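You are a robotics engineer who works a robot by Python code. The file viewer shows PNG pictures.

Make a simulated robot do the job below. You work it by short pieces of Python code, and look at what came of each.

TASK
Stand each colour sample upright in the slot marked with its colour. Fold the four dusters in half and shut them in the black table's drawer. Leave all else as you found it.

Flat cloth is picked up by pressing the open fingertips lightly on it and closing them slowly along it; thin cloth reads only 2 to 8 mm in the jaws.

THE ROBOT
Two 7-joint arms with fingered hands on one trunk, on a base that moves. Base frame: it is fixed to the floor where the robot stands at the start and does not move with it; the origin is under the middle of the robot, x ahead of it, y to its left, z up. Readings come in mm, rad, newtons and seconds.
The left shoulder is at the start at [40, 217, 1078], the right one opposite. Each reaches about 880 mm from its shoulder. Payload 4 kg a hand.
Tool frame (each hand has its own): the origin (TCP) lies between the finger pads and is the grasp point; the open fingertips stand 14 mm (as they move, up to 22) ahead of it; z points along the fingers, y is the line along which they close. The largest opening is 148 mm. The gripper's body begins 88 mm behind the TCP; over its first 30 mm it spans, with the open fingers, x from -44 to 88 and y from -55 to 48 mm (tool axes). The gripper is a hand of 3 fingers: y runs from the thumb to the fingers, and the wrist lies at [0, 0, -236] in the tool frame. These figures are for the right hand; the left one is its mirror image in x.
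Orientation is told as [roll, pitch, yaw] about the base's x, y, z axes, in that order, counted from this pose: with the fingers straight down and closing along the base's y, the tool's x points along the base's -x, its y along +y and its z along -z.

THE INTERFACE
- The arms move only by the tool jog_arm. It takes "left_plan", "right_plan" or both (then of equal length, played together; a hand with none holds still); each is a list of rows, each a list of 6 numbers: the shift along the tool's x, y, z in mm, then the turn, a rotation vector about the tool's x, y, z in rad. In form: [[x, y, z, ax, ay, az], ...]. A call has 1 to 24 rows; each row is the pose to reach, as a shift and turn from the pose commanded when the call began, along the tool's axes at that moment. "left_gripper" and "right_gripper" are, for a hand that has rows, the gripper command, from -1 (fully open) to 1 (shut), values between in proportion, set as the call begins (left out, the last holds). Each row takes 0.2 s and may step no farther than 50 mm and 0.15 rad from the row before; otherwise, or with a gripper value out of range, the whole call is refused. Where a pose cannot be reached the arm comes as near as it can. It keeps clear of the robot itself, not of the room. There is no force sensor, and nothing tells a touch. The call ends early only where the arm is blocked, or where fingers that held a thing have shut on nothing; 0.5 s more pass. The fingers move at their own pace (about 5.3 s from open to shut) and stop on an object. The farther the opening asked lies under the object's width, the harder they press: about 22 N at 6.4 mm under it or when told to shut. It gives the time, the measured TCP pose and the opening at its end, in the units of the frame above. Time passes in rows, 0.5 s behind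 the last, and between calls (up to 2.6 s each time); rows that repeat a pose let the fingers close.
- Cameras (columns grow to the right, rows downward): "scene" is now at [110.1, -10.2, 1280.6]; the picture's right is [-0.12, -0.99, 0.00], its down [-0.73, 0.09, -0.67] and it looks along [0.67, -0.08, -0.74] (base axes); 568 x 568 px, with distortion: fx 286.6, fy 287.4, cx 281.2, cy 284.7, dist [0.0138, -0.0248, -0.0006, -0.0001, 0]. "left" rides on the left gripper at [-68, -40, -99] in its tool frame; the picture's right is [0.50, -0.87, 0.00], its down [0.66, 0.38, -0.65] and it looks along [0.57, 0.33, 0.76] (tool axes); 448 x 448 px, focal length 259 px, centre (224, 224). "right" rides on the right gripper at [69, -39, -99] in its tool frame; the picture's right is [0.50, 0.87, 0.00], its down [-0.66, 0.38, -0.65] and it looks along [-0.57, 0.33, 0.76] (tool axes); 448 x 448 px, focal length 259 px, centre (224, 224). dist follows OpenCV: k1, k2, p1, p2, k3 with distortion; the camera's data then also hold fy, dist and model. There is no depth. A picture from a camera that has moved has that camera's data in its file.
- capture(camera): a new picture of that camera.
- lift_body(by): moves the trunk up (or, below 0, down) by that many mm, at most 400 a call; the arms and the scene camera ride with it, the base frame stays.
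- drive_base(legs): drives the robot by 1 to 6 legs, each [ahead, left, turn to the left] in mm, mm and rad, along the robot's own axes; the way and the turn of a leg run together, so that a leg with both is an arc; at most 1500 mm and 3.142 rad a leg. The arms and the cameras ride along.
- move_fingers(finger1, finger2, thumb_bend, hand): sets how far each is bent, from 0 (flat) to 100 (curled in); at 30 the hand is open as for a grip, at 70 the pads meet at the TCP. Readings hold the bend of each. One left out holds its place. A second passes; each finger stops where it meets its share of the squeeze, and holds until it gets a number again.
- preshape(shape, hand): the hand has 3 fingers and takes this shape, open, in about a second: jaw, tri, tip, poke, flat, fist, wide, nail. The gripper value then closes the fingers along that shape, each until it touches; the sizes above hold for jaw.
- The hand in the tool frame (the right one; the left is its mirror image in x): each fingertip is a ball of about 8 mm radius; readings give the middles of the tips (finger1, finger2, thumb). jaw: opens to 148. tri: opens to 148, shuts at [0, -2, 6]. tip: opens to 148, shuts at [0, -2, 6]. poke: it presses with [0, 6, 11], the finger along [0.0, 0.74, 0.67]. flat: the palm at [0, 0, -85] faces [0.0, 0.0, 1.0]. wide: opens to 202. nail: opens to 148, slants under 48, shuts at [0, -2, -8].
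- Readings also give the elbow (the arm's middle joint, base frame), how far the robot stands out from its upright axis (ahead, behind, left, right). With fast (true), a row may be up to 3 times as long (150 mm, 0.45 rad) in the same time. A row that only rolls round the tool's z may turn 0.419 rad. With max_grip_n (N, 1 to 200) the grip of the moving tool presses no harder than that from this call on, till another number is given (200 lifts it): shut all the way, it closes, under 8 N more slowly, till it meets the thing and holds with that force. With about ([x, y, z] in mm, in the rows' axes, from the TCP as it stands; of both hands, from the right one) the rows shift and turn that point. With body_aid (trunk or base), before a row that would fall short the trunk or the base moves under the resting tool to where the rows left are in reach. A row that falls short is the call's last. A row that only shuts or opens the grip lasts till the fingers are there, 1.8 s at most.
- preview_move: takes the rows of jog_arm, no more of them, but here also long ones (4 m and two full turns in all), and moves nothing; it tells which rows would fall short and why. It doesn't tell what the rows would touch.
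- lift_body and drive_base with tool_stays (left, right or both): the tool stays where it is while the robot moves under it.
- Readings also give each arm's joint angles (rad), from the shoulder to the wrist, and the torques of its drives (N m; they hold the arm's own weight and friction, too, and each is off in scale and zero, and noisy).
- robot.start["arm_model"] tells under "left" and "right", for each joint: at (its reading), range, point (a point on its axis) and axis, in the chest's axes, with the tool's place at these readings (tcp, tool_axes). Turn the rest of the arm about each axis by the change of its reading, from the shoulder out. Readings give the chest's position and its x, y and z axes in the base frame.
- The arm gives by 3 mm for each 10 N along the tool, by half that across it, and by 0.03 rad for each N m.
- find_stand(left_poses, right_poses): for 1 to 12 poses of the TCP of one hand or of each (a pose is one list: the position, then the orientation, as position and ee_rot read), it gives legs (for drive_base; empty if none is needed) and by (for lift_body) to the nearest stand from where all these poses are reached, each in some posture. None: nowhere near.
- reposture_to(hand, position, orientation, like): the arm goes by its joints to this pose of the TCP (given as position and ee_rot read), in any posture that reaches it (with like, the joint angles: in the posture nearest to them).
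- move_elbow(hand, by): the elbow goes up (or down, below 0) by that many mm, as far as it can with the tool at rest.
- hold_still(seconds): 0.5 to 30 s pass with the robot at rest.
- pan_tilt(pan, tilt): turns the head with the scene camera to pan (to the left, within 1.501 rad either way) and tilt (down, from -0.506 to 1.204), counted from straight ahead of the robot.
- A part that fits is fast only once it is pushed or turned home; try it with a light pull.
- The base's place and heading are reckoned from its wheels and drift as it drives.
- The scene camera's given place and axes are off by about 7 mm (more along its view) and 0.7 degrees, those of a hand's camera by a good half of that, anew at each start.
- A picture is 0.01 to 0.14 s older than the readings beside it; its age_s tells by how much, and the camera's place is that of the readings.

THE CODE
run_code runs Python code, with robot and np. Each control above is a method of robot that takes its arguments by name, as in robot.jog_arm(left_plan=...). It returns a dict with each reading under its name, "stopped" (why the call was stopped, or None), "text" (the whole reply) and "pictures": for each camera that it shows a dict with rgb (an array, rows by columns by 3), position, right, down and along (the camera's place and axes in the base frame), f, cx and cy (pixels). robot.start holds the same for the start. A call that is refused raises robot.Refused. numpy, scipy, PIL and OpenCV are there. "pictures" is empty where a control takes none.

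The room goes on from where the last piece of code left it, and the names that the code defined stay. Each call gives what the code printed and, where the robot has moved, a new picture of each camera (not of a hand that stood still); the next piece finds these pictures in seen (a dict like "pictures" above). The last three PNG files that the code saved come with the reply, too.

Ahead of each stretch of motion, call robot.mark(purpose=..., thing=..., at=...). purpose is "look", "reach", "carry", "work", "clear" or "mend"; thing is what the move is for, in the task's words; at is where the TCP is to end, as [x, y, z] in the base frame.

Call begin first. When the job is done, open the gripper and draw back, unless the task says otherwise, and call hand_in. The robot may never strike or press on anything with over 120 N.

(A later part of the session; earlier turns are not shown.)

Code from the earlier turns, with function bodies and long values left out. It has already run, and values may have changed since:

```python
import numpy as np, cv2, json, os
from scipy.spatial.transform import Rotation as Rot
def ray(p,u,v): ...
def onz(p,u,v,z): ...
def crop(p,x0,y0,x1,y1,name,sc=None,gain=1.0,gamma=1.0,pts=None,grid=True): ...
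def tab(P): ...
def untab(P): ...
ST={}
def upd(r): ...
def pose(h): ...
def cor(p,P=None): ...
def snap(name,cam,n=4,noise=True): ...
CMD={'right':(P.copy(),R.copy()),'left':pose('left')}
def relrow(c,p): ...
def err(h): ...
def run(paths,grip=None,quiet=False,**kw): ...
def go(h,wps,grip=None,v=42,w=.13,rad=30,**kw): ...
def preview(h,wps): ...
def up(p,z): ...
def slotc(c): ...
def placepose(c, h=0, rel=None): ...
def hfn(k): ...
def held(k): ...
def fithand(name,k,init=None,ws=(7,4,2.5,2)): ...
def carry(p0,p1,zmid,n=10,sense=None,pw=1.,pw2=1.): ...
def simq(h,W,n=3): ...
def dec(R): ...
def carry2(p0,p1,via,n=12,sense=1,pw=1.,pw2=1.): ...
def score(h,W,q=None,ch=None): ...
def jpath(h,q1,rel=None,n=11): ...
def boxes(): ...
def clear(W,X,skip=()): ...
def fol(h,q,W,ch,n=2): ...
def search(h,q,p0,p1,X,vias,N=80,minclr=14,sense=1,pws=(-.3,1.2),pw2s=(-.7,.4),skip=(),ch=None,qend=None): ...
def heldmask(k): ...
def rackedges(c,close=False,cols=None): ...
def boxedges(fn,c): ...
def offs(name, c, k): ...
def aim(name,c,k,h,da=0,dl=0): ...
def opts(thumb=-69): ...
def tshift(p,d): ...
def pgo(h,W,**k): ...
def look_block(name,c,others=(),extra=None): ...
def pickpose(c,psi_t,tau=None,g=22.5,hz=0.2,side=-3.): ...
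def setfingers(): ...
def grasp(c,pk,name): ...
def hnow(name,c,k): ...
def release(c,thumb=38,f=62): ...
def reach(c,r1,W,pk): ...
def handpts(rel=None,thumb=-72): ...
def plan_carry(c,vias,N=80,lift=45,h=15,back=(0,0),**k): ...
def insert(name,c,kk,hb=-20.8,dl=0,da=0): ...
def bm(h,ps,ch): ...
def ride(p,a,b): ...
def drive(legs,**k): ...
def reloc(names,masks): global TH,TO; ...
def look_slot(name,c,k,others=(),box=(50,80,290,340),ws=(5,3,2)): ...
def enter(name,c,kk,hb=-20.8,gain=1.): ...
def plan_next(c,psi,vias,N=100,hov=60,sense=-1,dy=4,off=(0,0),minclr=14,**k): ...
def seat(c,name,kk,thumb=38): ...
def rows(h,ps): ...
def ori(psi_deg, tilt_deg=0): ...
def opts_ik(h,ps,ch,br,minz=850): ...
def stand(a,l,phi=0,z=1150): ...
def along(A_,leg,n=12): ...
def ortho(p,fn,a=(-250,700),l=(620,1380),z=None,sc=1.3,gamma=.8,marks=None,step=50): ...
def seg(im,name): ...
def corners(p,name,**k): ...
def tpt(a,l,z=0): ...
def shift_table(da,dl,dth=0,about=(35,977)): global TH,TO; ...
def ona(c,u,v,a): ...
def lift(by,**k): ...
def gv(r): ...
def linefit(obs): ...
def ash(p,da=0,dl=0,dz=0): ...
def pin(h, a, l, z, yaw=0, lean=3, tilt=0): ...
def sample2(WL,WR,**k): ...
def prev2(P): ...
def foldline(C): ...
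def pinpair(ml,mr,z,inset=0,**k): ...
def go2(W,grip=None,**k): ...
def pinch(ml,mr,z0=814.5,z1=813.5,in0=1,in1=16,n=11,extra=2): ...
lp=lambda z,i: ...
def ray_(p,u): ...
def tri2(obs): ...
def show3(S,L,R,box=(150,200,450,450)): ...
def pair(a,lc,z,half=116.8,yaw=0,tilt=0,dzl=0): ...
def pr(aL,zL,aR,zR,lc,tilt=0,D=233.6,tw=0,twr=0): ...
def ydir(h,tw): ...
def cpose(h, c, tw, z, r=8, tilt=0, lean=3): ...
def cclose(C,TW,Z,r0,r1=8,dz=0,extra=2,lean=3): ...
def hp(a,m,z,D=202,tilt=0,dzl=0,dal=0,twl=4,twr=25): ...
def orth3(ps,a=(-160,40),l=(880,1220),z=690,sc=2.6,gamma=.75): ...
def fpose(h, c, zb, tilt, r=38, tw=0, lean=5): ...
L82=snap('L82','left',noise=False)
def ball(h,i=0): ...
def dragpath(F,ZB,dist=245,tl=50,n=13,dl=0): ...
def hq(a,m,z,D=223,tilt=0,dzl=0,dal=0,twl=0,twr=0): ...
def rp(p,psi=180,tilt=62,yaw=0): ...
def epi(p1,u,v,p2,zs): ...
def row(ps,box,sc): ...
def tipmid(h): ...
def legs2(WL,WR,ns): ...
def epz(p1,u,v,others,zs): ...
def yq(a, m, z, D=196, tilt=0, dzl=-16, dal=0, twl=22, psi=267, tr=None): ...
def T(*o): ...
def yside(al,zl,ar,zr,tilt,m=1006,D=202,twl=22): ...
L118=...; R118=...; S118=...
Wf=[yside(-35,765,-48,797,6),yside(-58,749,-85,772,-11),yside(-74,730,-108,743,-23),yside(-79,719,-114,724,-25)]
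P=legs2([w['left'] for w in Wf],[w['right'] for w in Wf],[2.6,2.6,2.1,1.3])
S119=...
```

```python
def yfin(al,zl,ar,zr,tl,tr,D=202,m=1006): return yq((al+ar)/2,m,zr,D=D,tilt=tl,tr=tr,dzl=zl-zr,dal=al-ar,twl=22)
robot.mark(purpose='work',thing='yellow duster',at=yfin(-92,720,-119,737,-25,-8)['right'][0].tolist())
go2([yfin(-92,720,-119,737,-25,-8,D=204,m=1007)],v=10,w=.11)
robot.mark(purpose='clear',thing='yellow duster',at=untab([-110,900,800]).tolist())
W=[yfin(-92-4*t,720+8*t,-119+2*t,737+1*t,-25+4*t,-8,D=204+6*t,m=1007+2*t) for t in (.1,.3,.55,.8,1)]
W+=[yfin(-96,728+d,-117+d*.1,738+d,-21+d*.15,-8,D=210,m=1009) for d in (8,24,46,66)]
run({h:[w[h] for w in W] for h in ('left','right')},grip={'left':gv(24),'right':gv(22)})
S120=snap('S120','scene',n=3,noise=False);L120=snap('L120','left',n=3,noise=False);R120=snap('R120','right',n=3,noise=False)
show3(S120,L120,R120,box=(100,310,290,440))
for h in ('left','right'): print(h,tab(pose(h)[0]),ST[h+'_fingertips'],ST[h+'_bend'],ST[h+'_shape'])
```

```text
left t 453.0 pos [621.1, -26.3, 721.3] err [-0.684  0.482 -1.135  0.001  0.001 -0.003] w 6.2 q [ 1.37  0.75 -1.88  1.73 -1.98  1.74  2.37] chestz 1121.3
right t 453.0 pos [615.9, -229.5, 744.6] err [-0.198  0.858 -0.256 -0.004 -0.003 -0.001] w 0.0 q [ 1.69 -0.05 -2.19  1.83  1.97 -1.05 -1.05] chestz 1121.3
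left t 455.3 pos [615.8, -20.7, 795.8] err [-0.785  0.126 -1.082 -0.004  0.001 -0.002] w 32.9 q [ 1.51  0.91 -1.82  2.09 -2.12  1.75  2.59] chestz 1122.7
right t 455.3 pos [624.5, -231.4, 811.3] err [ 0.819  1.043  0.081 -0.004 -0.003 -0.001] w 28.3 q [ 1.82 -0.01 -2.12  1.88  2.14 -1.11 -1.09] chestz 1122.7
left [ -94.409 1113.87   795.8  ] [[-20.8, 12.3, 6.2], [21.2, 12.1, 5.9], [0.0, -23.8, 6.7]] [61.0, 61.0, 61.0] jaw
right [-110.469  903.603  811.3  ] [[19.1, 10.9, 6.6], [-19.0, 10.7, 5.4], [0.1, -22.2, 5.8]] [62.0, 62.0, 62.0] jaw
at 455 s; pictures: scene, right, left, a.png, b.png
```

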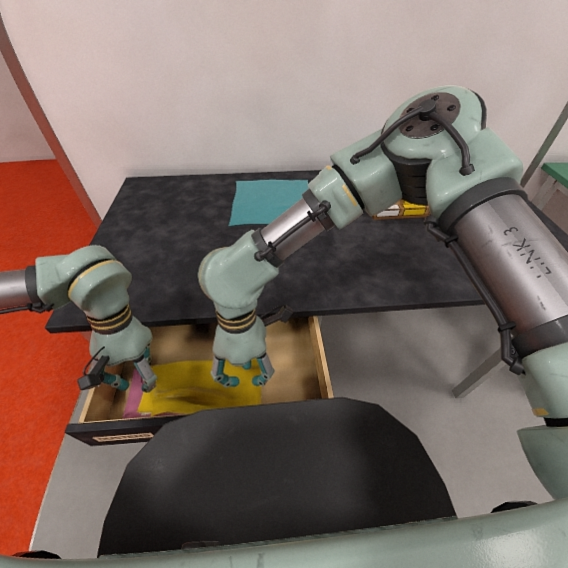

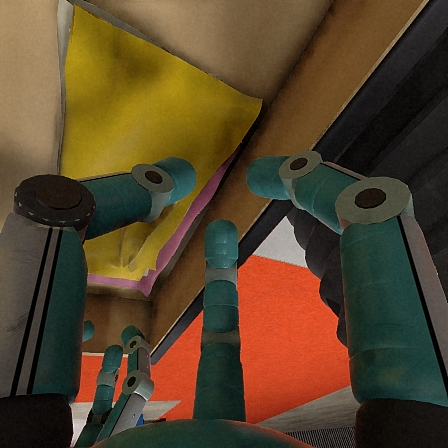

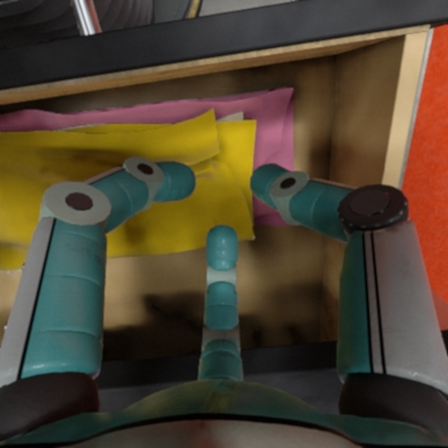

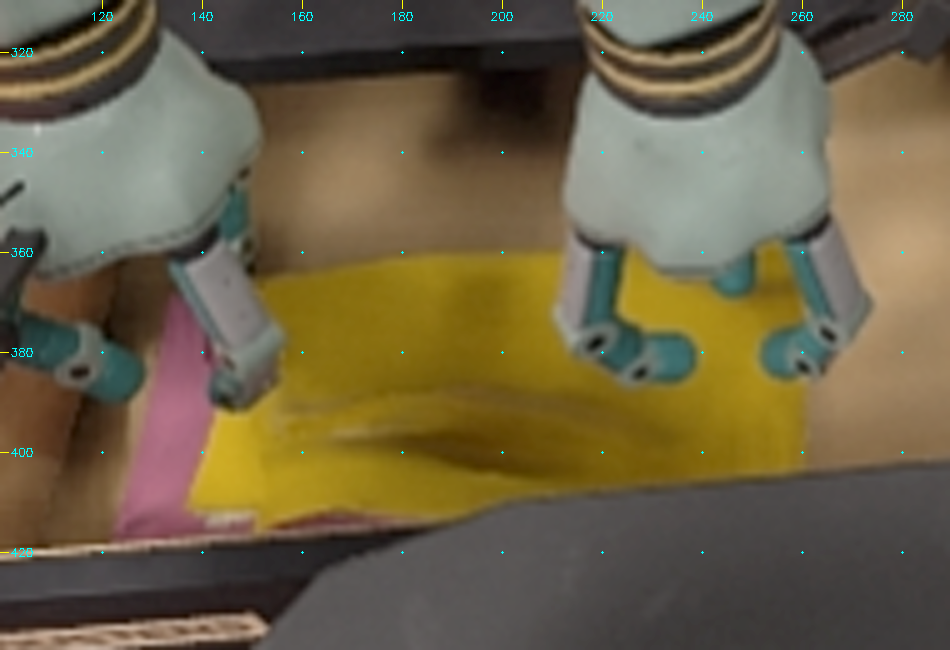

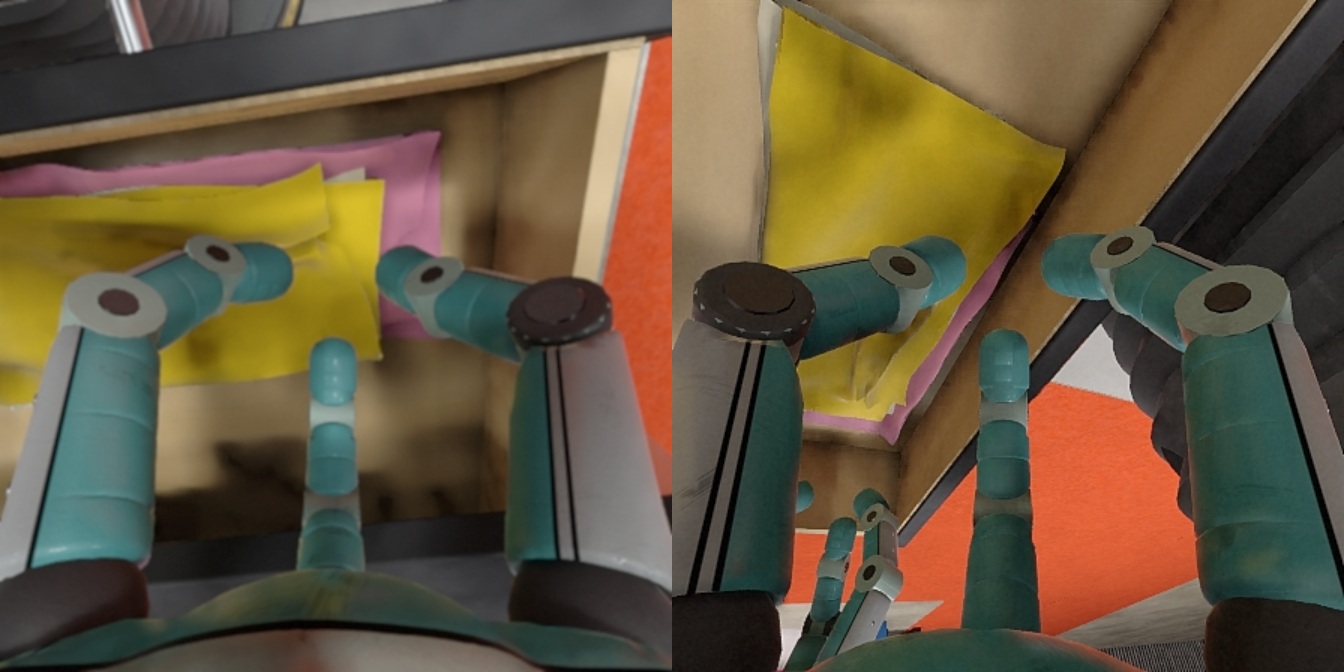

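```python
crop(L120,0,70,320,290,'a.png',gamma=.7)
crop(R120,40,0,290,310,'b.png',gamma=.7)
T((L120,213,110),(S120,150,416))
T((L120,255,120),(S120,137,412))
for nm,p,u,v,z in (('Rtop',R120,262,98,695),('Rfold',R120,74,4,708),('Lfold',L120,254,239,705)):
    print(nm,np.round(tab(onz(cor(p),u,v,z))))
```

```text
[-133. 1114.  694.] [array([-0.,  0.]), array([-0.,  0.])]
[-120. 1146.  688.] [array([-0. ,  0.1]), array([-0.,  0.])]
Rtop [-148.  877.  695.]
Rfold [-20. 878. 708.]
Lfold [ -20. 1135.  705.]
at 455 s; pictures: a.png, b.png
```

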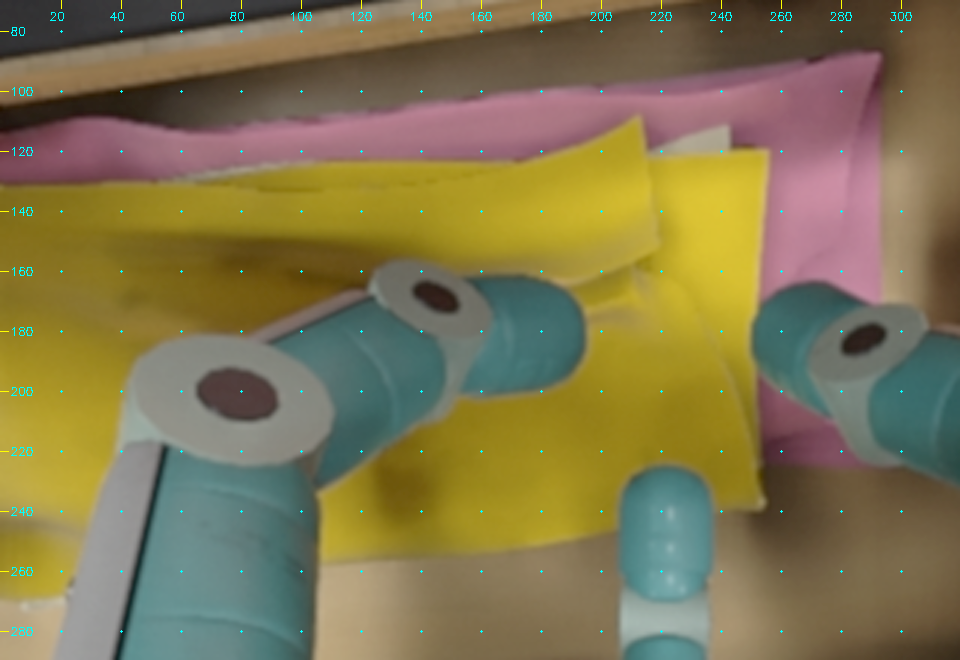

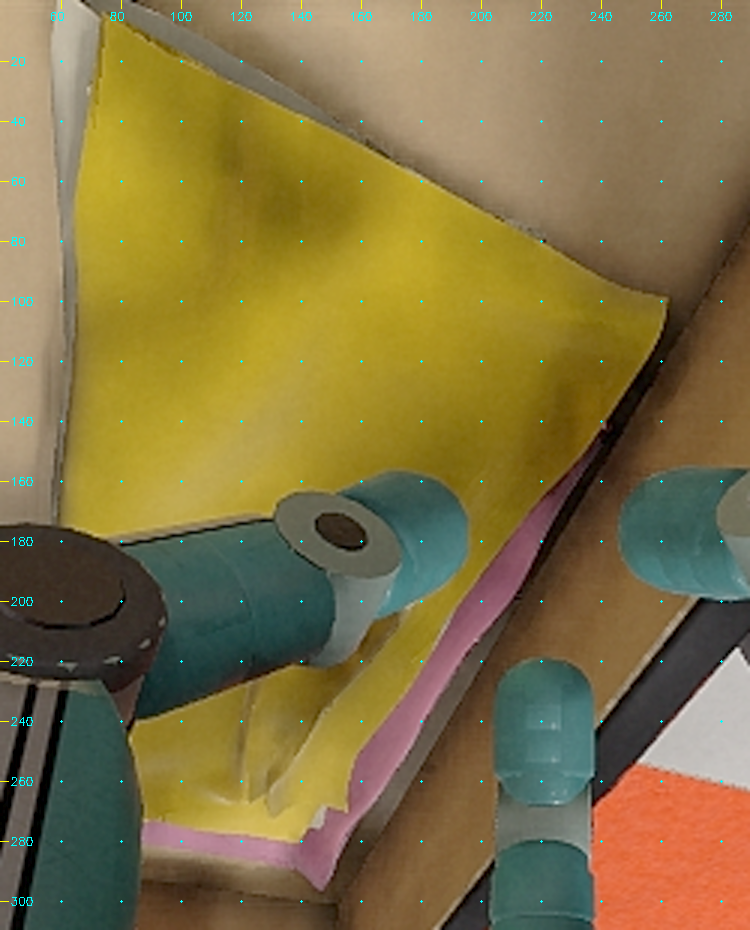

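```python
ortho(S119,'a.png',a=(300,690),l=(620,1010),z=801,sc=2.5,step=50)
try: print(corners(S119,'teal',a=(300,690),l=(620,1010)))
except Exception as e: print(e)
F={'left':(374,937),'right':(361,716)}
WL=[pin('left',-60,1085,860,14,tilt=0),pin('left',150,1000,880,5,tilt=28),fpose('left',F['left'],828,50)]
WR=[rp([-75,880,875],psi=245,tilt=2),rp([140,770,890],psi=200,tilt=28),fpose('right',F['right'],828,50)]
P=sample2(WL,WR,v=45,rad=80)
for h in P: print(h,len(P[h]),score(h,P[h]))
print(prev2(P))
```

```text
[[365.385 952.308]
 [352.308 693.846]
 [610.769 678.462]
 [625.385 933.846]]
left 17 {'err': np.float64(15.8), 'q2max': np.float64(0.89), 'marg': np.float64(0.09), 'q6': (np.float64(0.61), np.float64(1.77)), 'end': array([ 1.53, -0.09, -2.48,  0.42, -1.65,  0.61,  2.37]), 'elbz': 1063}
right 17 {'err': np.float64(0.1), 'q2max': np.float64(0.21), 'marg': np.float64(0.14), 'q6': (np.float64(-1.1), np.float64(-0.6)), 'end': array([ 1.59,  0.08, -2.35,  0.66,  1.49, -0.6 , -0.29]), 'elbz': 1108}
left hand would fall short: row 17 (row 17: the arm is stretched; short by 6.0 mm and 0.0 rad; the last pose is in reach with the trunk moved by -50.0 mm; with body_aid the robot looks for a place from which the rows are in reach)
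left fingertips at the last pose, as now bent (base frame): [[1108.0, -134.0, 838.0], [1135.0, -130.0, 871.0], [1115.0, -97.0, 857.0]]
right fingertips at the last pose, as now bent (base frame): [[1123.0, -370.0, 839.0], [1148.0, -367.0, 868.0], [1137.0, -401.0, 856.0]]
False
at 455 s; pictures: scene, a.png
```

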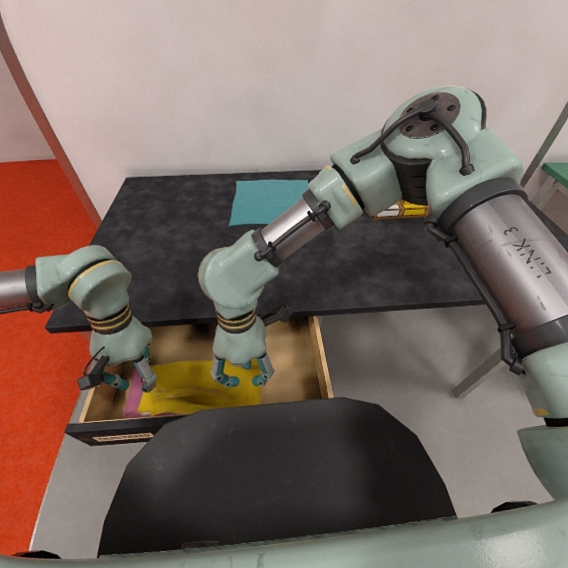

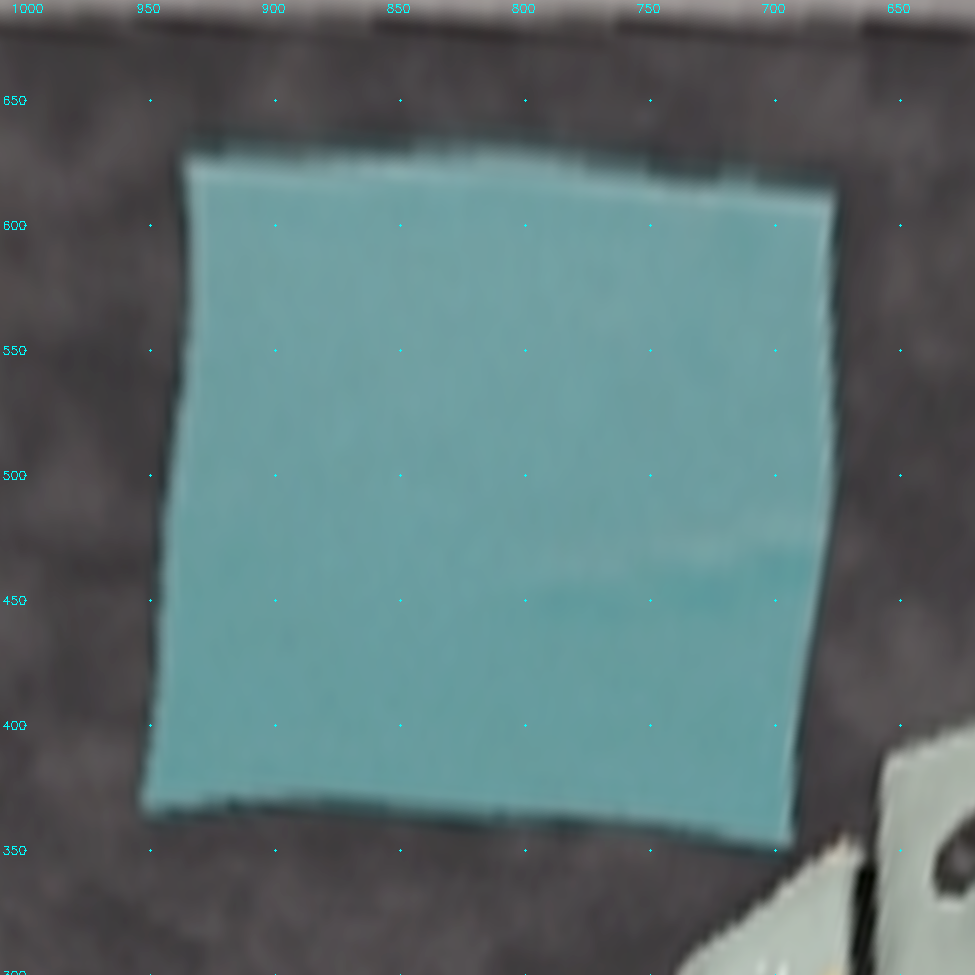

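```python
F={'left':(375,934),'right':(362,714)}
robot.mark(purpose='reach',thing='teal duster',at=fpose('left',F['left'],828,50)[0].tolist())
r=upd(robot.lift_body(by=-45,tool_stays='both'));print(r.get('stopped'),ST['chest position'],[tab(pose(h)[0]) for h in ('left','right')])
for h in ('left','right'): CMD[h]=pose(h)
WL=[pin('left',-60,1085,860,14,tilt=0),pin('left',150,1000,880,5,tilt=28),fpose('left',F['left'],828,50)]
WR=[rp([-75,880,875],psi=245,tilt=2),rp([140,770,890],psi=200,tilt=28),fpose('right',F['right'],828,50)]
P=sample2(WL,WR,v=45,rad=80)
for h in P: print(h,len(P[h]),score(h,P[h]+[fpose(h,F[h],804,50)]))
print(prev2(P))
```

```text
None [290.2, -318.5, 1077.8] [array([ -93.913, 1113.812,  796.2  ]), array([-110.311,  904.088,  811.9  ])]
left 17 {'err': np.float64(9.5), 'q2max': np.float64(0.9), 'marg': np.float64(0.09), 'q6': (np.float64(0.7), np.float64(1.84)), 'end': array([ 1.46, -0.18, -2.41,  0.13, -1.46,  0.7 ,  2.01]), 'elbz': 1017}
right 17 {'err': np.float64(0.1), 'q2max': np.float64(0.19), 'marg': np.float64(0.08), 'q6': (np.float64(-1.14), np.float64(-0.58)), 'end': array([ 1.65,  0.07, -2.43,  0.69,  1.58, -0.58, -0.3 ]), 'elbz': 1084}
True
at 457 s; pictures: scene
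```

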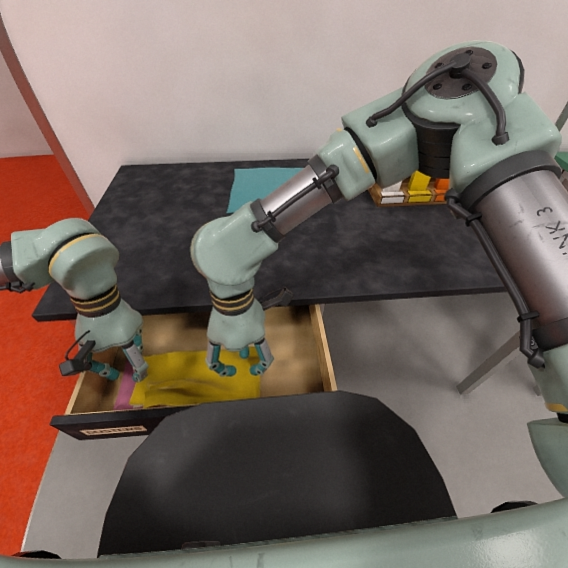

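```python
for tl in (50,52):
    Q={h:P[h][::2]+[fpose(h,F[h],828,tl),fpose(h,F[h],803,tl)] for h in P}
    print(tl,prev2(Q))
print(ST['stands out'],tab([ST['robot x, y, heading'][0],ST['robot x, y, heading'][1],0]))
```

```text
left hand would fall short: row 11 (row 11: the arm is stretched; short by 16.0 mm and 0.0 rad; the last pose is in reach with the trunk moved by -50.0 mm; with body_aid the robot looks for a place from which the rows are in reach)
left fingertips at the last pose, as now bent (base frame): [[1109.0, -137.0, 810.0], [1136.0, -134.0, 842.0], [1116.0, -100.0, 828.0]]
right fingertips at the last pose, as now bent (base frame): [[1126.0, -371.0, 816.0], [1150.0, -368.0, 845.0], [1139.0, -403.0, 832.0]]
50 False
52 True
[470.0, 280.0, 560.0, 280.0] [-459.224  854.548    0.   ]
at 457 s; pictures: scene
```

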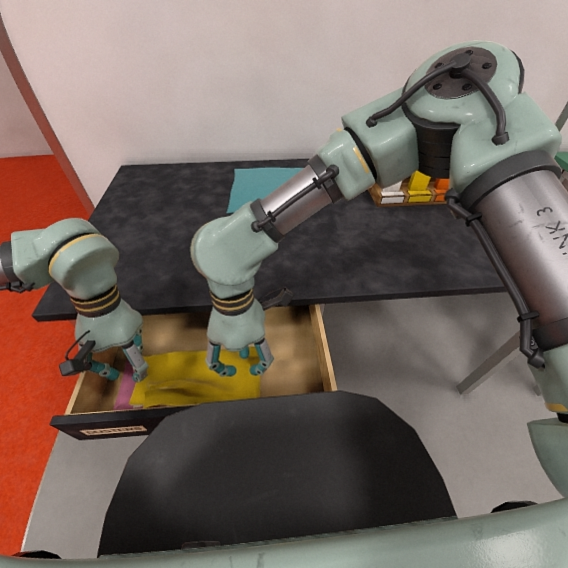

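```python
c=[]
for k,v in list(globals().items()):
    if isinstance(v,dict) and 'tips' in v and k[0] in 'LR':
        r=-v['tips'][2][1]
        if 35<r<41:
            R=v['tool'][1];c.append((int(k[1:]) if k[1:].isdigit() else -1,k,round(r,1),round(np.degrees(np.arccos(-R[2,2]))),np.round(tab(v['tool'][0]))))
for x in sorted(c,key=lambda x:x[0])[-24:]:print(x)
```

```text
(48, 'R48', np.float64(36.7), 2, array([183., 999., 869.]))
(48, 'L48', np.float64(38.3), 3, array([ 199., 1257.,  871.]))
(82, 'L82', np.float64(38.0), 50, array([ 374., 1254.,  861.]))
(82, 'R82', np.float64(38.3), 50, array([380., 996., 859.]))
(83, 'L83', np.float64(38.0), 5, array([ 155., 1256.,  818.]))
(83, 'R83', np.float64(38.3), 4, array([161., 994., 817.]))
(93, 'R93', np.float64(39.8), 4, array([-68., 876., 746.]))
(95, 'L95', np.float64(37.6), 3, array([ 87., 947., 875.]))
(95, 'R95', np.float64(37.5), 2, array([ 90., 689., 872.]))
(98, 'L98', np.float64(37.7), 2, array([110., 916., 816.]))
at 457 s; pictures: none, as the robot has not moved
```

```python
crop(L82,0,100,260,300,'a.png',gamma=.8)
print(L82['tips'])
```

```text
[[-32.   18.    6.2]
 [ 33.7  19.2   5.9]
 [  0.4 -38.    6.3]]
at 457 s; pictures: a.png
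```

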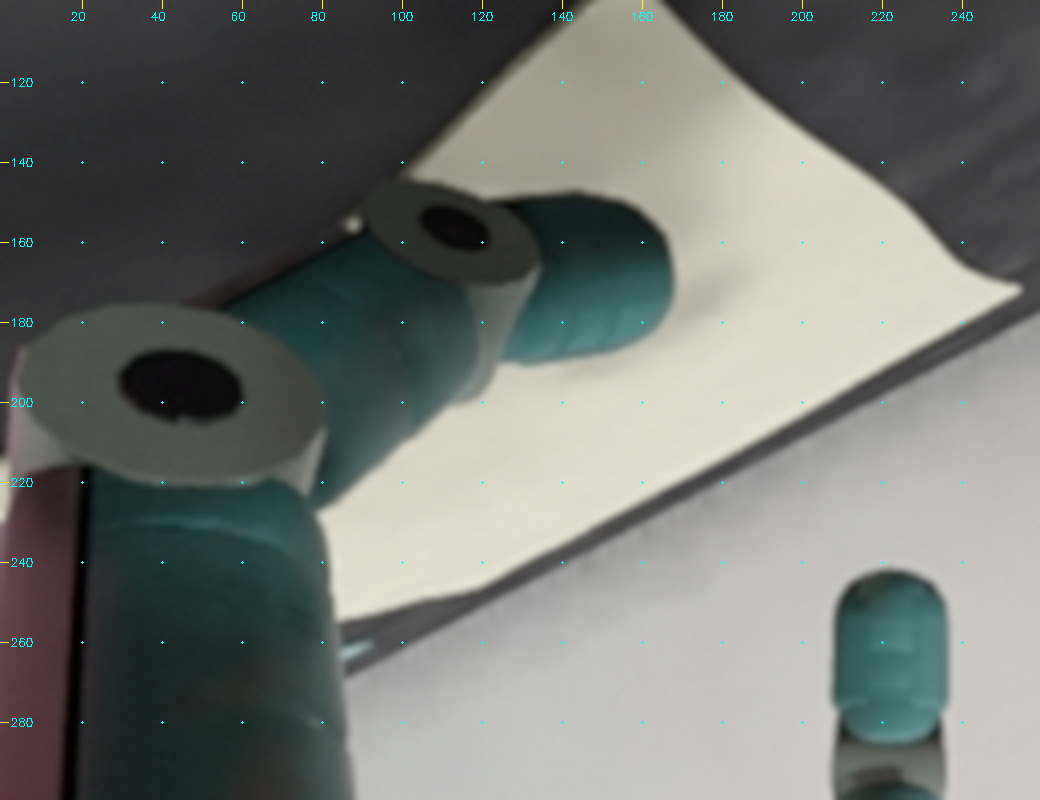

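```python
Pt,Rt=L82['tool'];e=np.array([-np.cos(np.pi/6),.5,0]);n=np.array([-.5,-np.cos(np.pi/6),0])
for (u,v,off) in ((113,156.5,8.5),(45,196,9.5),(148,169,0)):
    o,d=ray(cor(L82),u,v);o=Rt.T@(o-Pt);d=Rt.T@d;s=(off-o@n)/(d@n);X=o+s*d-off*n
    print(np.round(X,1),'radial',round(X@e,1),[round((( Rt0:=fpose('left',(0,0),0,tl))[0]+Rt0[1]@X)[2],1) for tl in (50,53,56)])
```

```text
[-45.1  26.   -5.3] radial 52.1 [np.float64(-2.5), np.float64(-3.3), np.float64(-4.1)]
[-52.  30. -39.] radial 60.0 [np.float64(13.6), np.float64(11.2), np.float64(8.7)]
[-33.5  19.3  10.5] radial 38.7 [np.float64(-3.4), np.float64(-3.2), np.float64(-3.0)]
at 457 s; pictures: none, as the robot has not moved
```

```python
WL=[pin('left',-60,1085,860,14,tilt=0),pin('left',150,1000,880,5,tilt=28),fpose('left',F['left'],826,52.5)]
WR=[rp([-75,880,875],psi=245,tilt=2),rp([140,770,890],psi=200,tilt=28),fpose('right',F['right'],826,50)]
P=sample2(WL,WR,v=45,rad=80)
if prev2(P):
    run(P,grip={'left':gv(38),'right':gv(38)})
    S121=snap('S121','scene',n=3,noise=False);L121=snap('L121','left',n=3,noise=False);R121=snap('R121','right',n=3,noise=False)
    orth3([S121,L121,R121],a=(320,460),l=(650,990),z=801.5,sc=3)
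    for h in ('left','right'): print(h,[np.round(ball(h,i),1) for i in range(3)])
```

```text
left t 461.6 pos [1118.0, -126.1, 854.1] err [-0.284  2.418  3.796 -0.002 -0.003  0.005] w 60.2 q [ 1.46 -0.01 -1.62  0.49 -2.54  0.9   2.23] chestz 1076.6
right t 461.6 pos [1133.0, -380.4, 858.1] err [-1.361  0.297 -1.496 -0.    -0.003 -0.001] w 59.5 q [ 1.65  0.17 -2.12  0.81  1.36 -0.78 -0.25] chestz 1076.6
left [array([377.8, 932.4, 823.5]), array([419.1, 932.1, 875.9]), array([394. , 989.3, 852.5])]
right [array([362.2, 714.7, 828.4]), array([404.7, 713.8, 878.3]), array([379.2, 656.8, 856.6])]
at 462 s; pictures: scene, right, left, a.png
```

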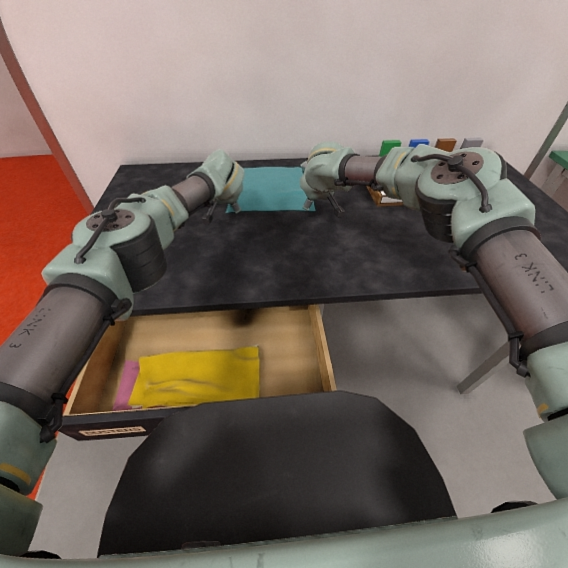

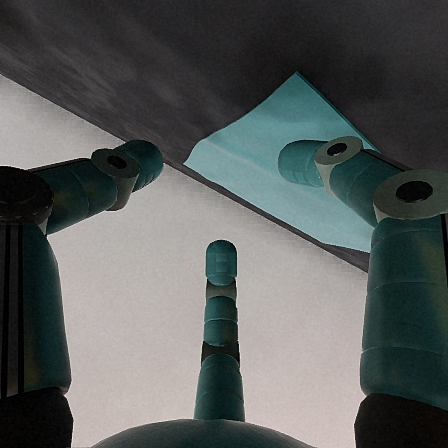

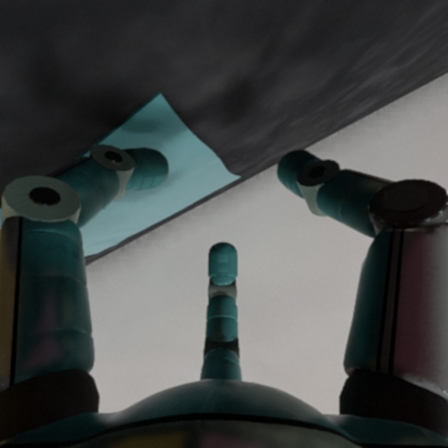

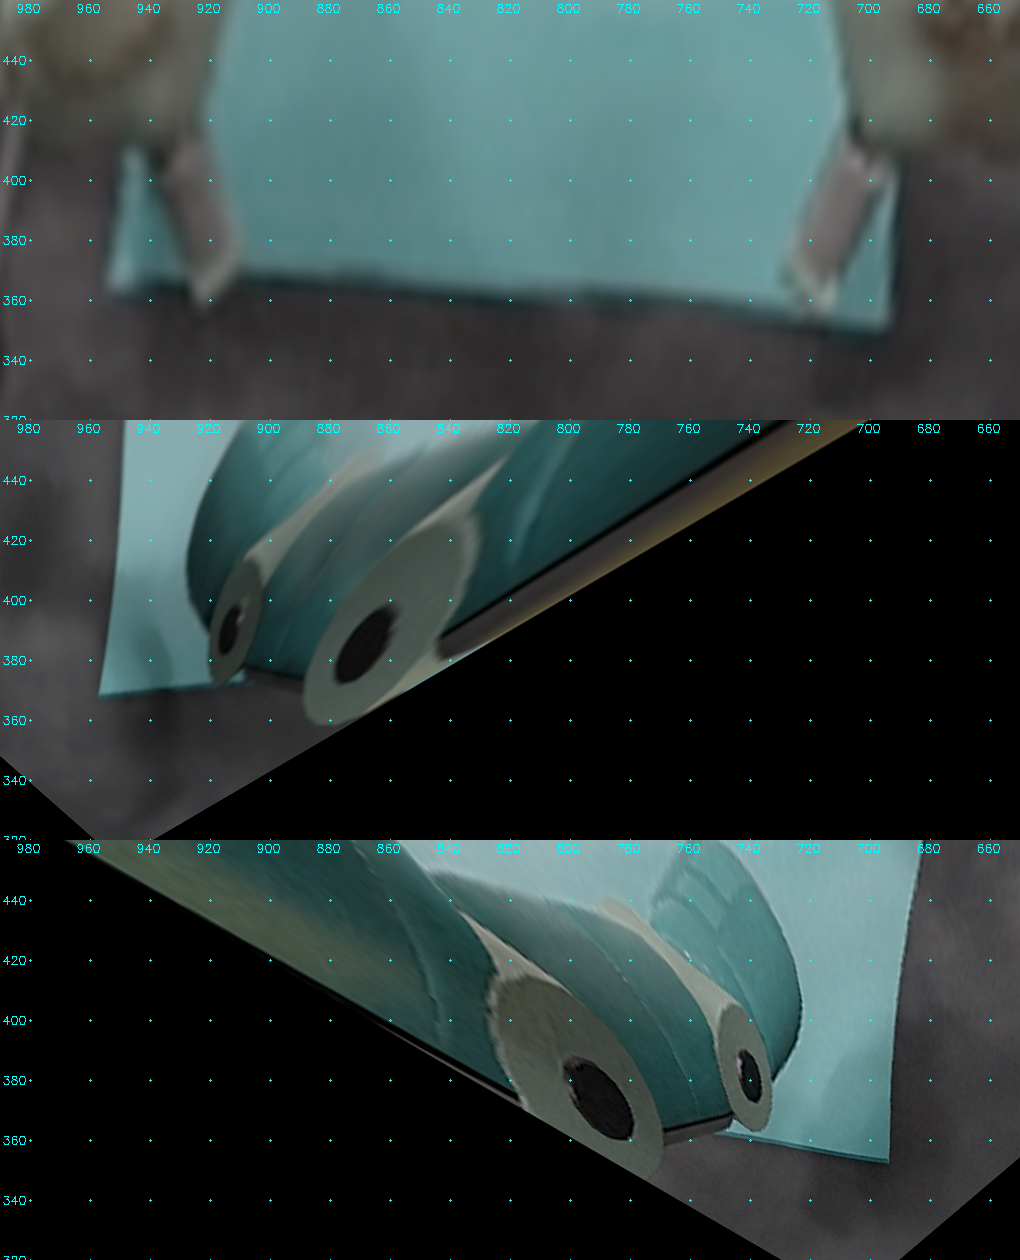

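```python
F={'left':(382,937),'right':(366,714)};ZB={'left':804.5,'right':806.5};TL={'left':53.5,'right':50};DI={'left':256,'right':241}
n=13;u=np.ones(n);u[0]=.35;u[1]=.7;u[-2]=.7;u[-1]=.35;u=np.cumsum(u)/u.sum()
P0={h:[fpose(h,F[h],z,TL[h]) for z in (817,810,ZB[h]+1,ZB[h])] for h in F}
P1={h:[fpose(h,(F[h][0]-DI[h]*t,F[h][1]),ZB[h]+(.4 if h=='left' else .8)*t,TL[h]*np.interp(t,[0,.5,1],[1,.58,0])) for t in u] for h in F}
PP={h:P0[h]+P1[h] for h in F}
ok=prev2(PP);print(ok,score('left',PP['left']))
if ok:
    robot.mark(purpose='reach',thing='teal duster',at=P0['left'][-1][0].tolist())
    run(P0)
    for h in F: print(h,[np.round(ball(h,i),1) for i in range(3)],ST[h+'_fingertips'][0],ST[h+'_bend'])
    L122=snap('L122','left',n=3,noise=False);R122=snap('R122','right',n=3,noise=False)
    crop(L122,40,60,280,260,'a.png',gamma=.6);crop(R122,170,60,410,260,'b.png',gamma=.6)
```

```text
True {'err': np.float64(0.1), 'q2max': np.float64(0.2), 'marg': np.float64(0.18), 'q6': (np.float64(0.73), np.float64(1.8)), 'end': array([ 1.6 ,  0.2 , -1.76,  1.02, -2.07,  1.8 ,  1.82]), 'elbz': 1019}
left t 463.9 pos [1123.3, -123.4, 837.6] err [ 2.95   3.046  0.182 -0.005 -0.006 -0.003] w 58.8 q [ 1.42 -0.1  -1.56  0.28 -2.48  0.77  2.15] chestz 1076.2
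right t 463.9 pos [1137.2, -380.4, 839.1] err [-1.853 -0.21  -1.643 -0.001 -0.003 -0.001] w 59.8 q [ 1.6   0.14 -2.11  0.72  1.36 -0.74 -0.3 ] chestz 1076.2
left [array([386.3, 934.6, 809.8]), array([424.4, 934.4, 859.9]), array([399.5, 991.3, 835.7])] [-29.0, 18.3, 6.2] [56.0, 54.0, 54.0]
right [array([366.4, 714.2, 809.4]), array([408.8, 713.3, 859.3]), array([383.4, 656.4, 837.5])] [32.3, 19.3, 6.0] [54.0, 54.0, 54.0]
at 464 s; pictures: scene, right, left, a.png, b.png
```

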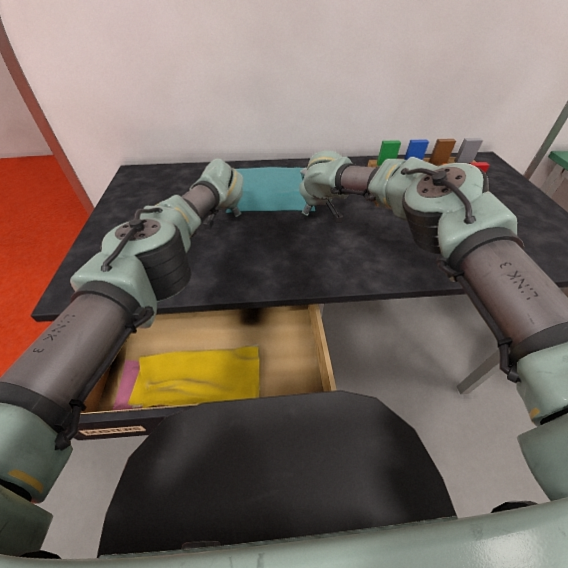

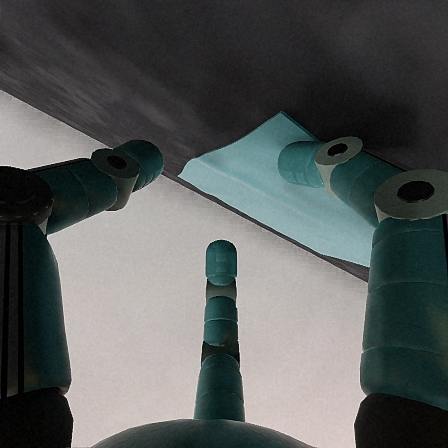

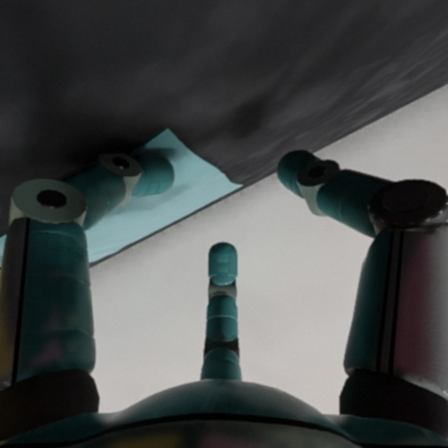

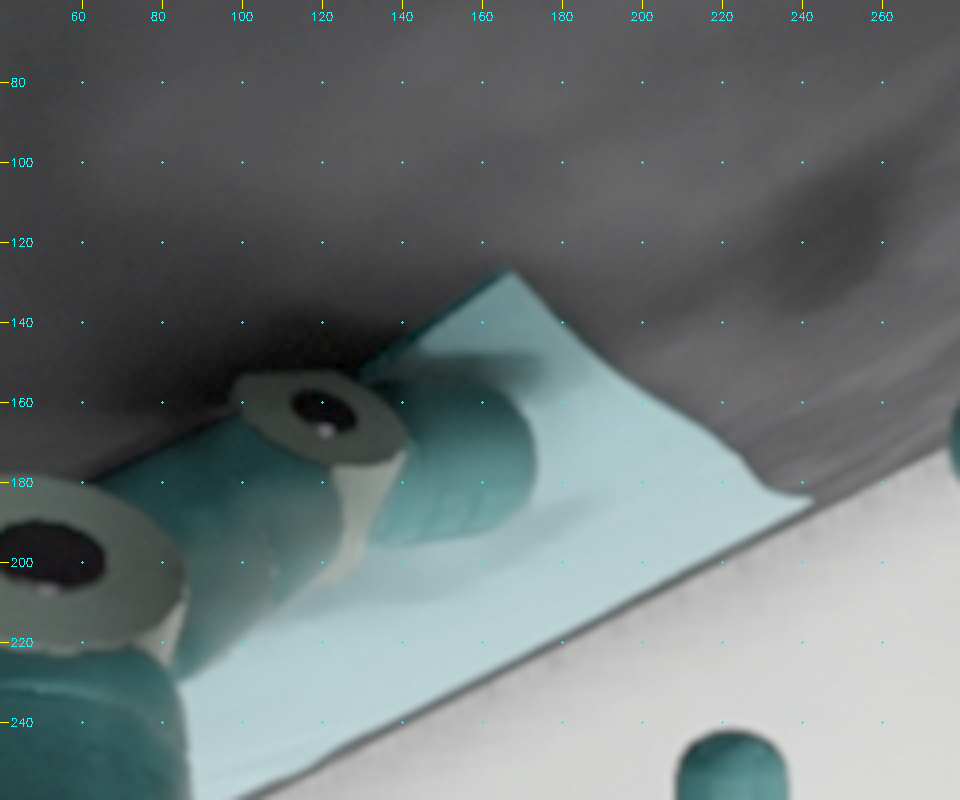

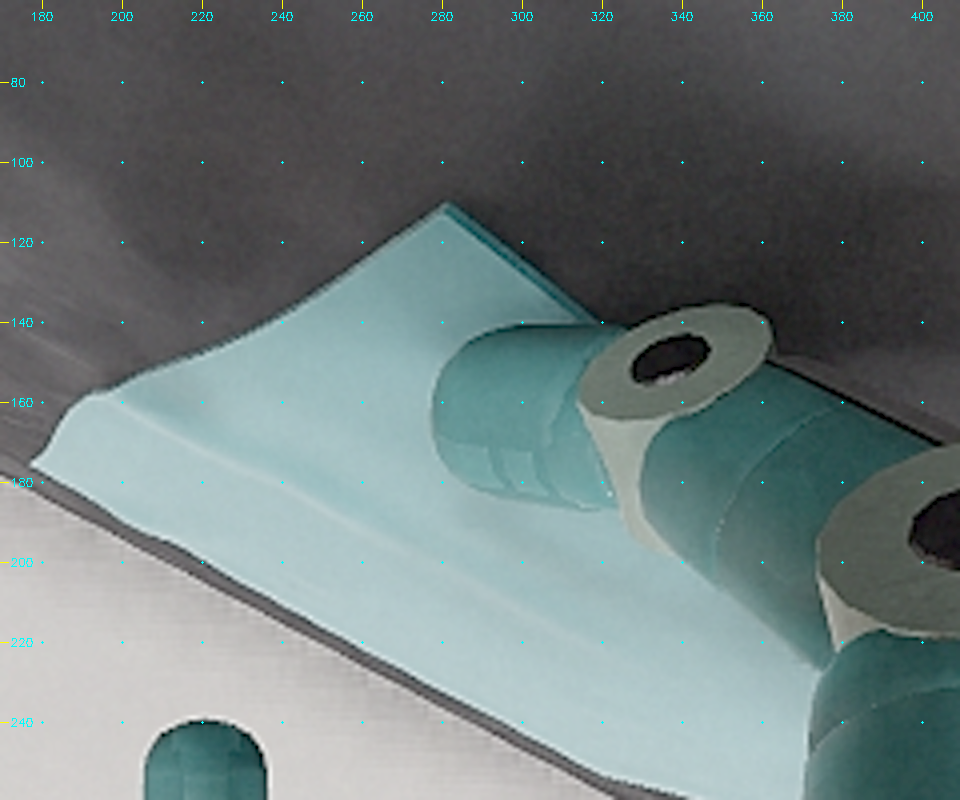

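```python
P1={h:[fpose(h,(F[h][0]-DI[h]*t,F[h][1]-(1 if h=='left' else 0)*t),{'left':804.8,'right':806.0}[h]+(.2 if h=='left' else 1.0)*t,TL[h]*np.interp(t,[0,.5,1],[1,.58,0])) for t in u] for h in F}
robot.mark(purpose='work',thing='teal duster',at=P1['left'][-1][0].tolist())
run(P1)
S123=snap('S123','scene',n=3,noise=False);L123=snap('L123','left',n=3,noise=False);R123=snap('R123','right',n=3,noise=False)
orth3([S123,L123,R123],a=(70,220),l=(650,990),z=801.5,sc=3)
for h in F: print(h,[np.round(ball(h,i),1) for i in range(3)],ST[h+'_fingertips'],ST[h+'_bend'])
```

```text
left t 467.2 pos [890.2, -150.9, 817.7] err [ 3.927  1.554 -5.222 -0.008  0.003 -0.001] w 60.7 q [ 1.63  0.19 -1.79  1.03 -2.02  1.78  1.84] chestz 1076.6
right t 467.2 pos [914.5, -405.9, 817.6] err [ 0.833  0.454 -3.018  0.002  0.002  0.004] w 60.0 q [ 1.77  0.3  -2.09  1.15  2.34 -1.56 -0.35] chestz 1076.6
left [array([126.9, 934.8, 809.9]), array([196.8, 934.3, 809.7]), array([162.6, 991.3, 814.9])] [[-36.0, 18.1, 6.3], [33.9, 18.7, 6.6], [-0.2, -38.6, 5.9]] [53.0, 54.0, 54.0]
right [array([124.1, 714.3, 809.5]), array([190.3, 713.9, 809.2]), array([157. , 657.1, 815.1])] [[33.0, 18.5, 6.5], [-33.2, 18.4, 6.7], [-0.1, -38.8, 6.0]] [54.0, 54.0, 54.0]
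at 467 s; pictures: scene, right, left, a.png
```

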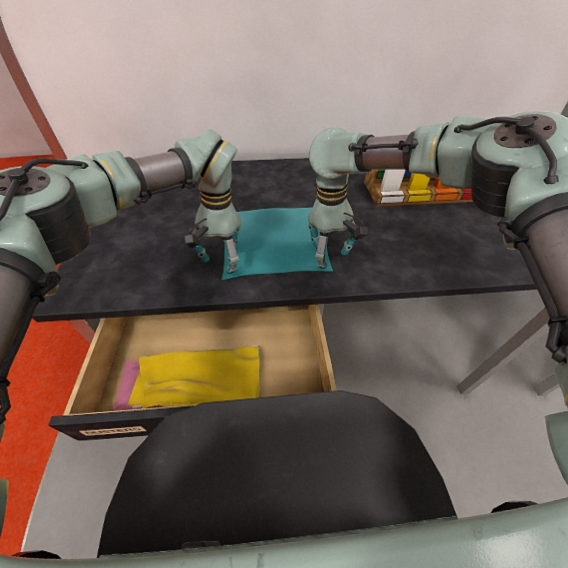

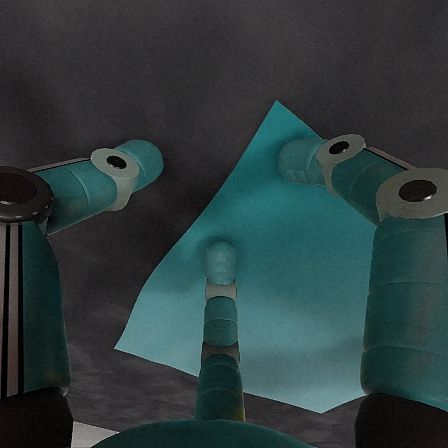

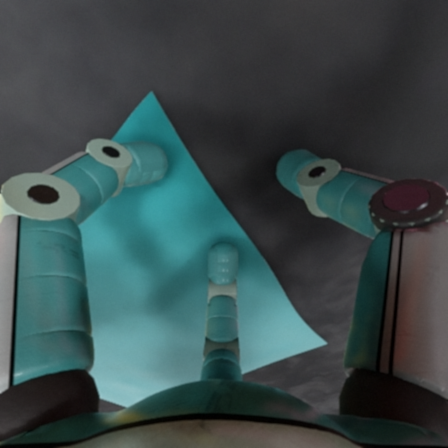

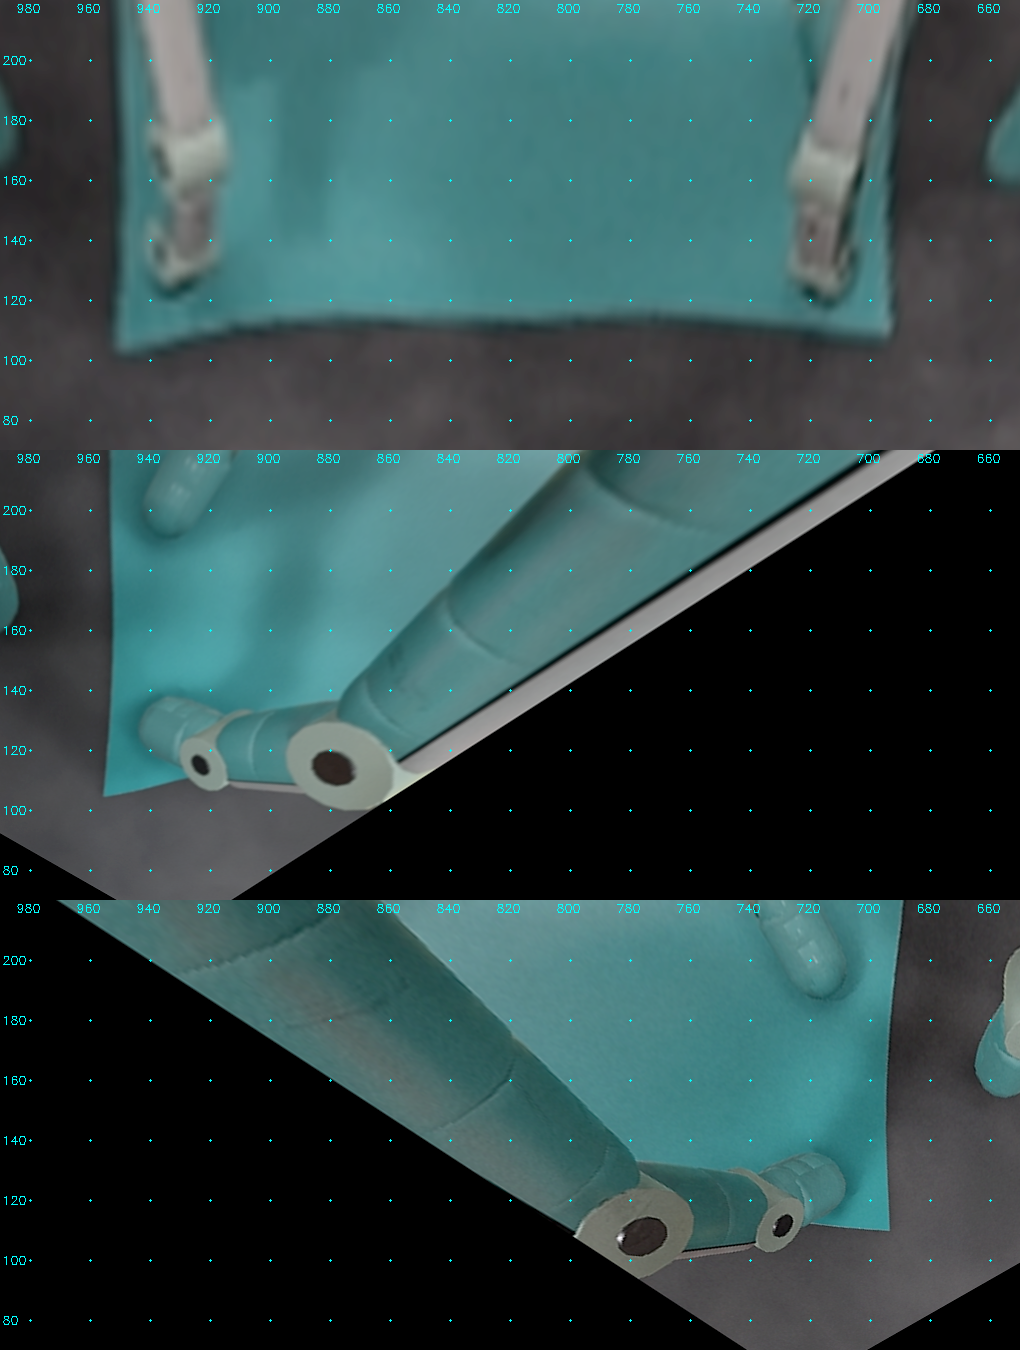

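```python
C={'left':(159.5,936),'right':(158,714)};TW={'left':0,'right':0};Z={'left':811.0,'right':812.0}
robot.mark(purpose='reach',thing='teal duster',at=cpose('left',C['left'],0,811)[0].tolist())
cclose(C,TW,Z,38,20,extra=0,lean=2.5)
L124=snap('L124','left',n=3,noise=False);R124=snap('R124','right',n=3,noise=False)
crop(L124,100,70,340,300,'a.png',gamma=.7);crop(R124,110,70,350,300,'b.png',gamma=.7)
```

```text
left t 469.2 pos [888.1, -157.7, 815.1] err [ 0.453 -0.36  -4.458  0.005  0.005 -0.003] w 22.1 q [ 1.62  0.2  -1.77  1.04 -2.02  1.76  1.86] chestz 1076.7
right t 469.2 pos [912.3, -399.0, 816.1] err [ 2.3   -1.044 -4.428  0.003  0.004 -0.002] w 22.8 q [ 1.75  0.3  -2.06  1.14  2.34 -1.54 -0.37] chestz 1076.7
left [159.953 945.894 815.1  ] [[-12.8, 6.8, 5.2], [12.8, 9.2, 5.0], [0.0, -23.0, 7.0]] [67.0, 66.0, 63.0]
right [155.7   703.421 816.1  ] [[18.2, 7.3, 6.6], [-16.6, 8.1, 6.5], [-0.5, -20.4, 6.5]] [64.0, 64.0, 64.0]
at 469 s; pictures: scene, right, left, a.png, b.png
```

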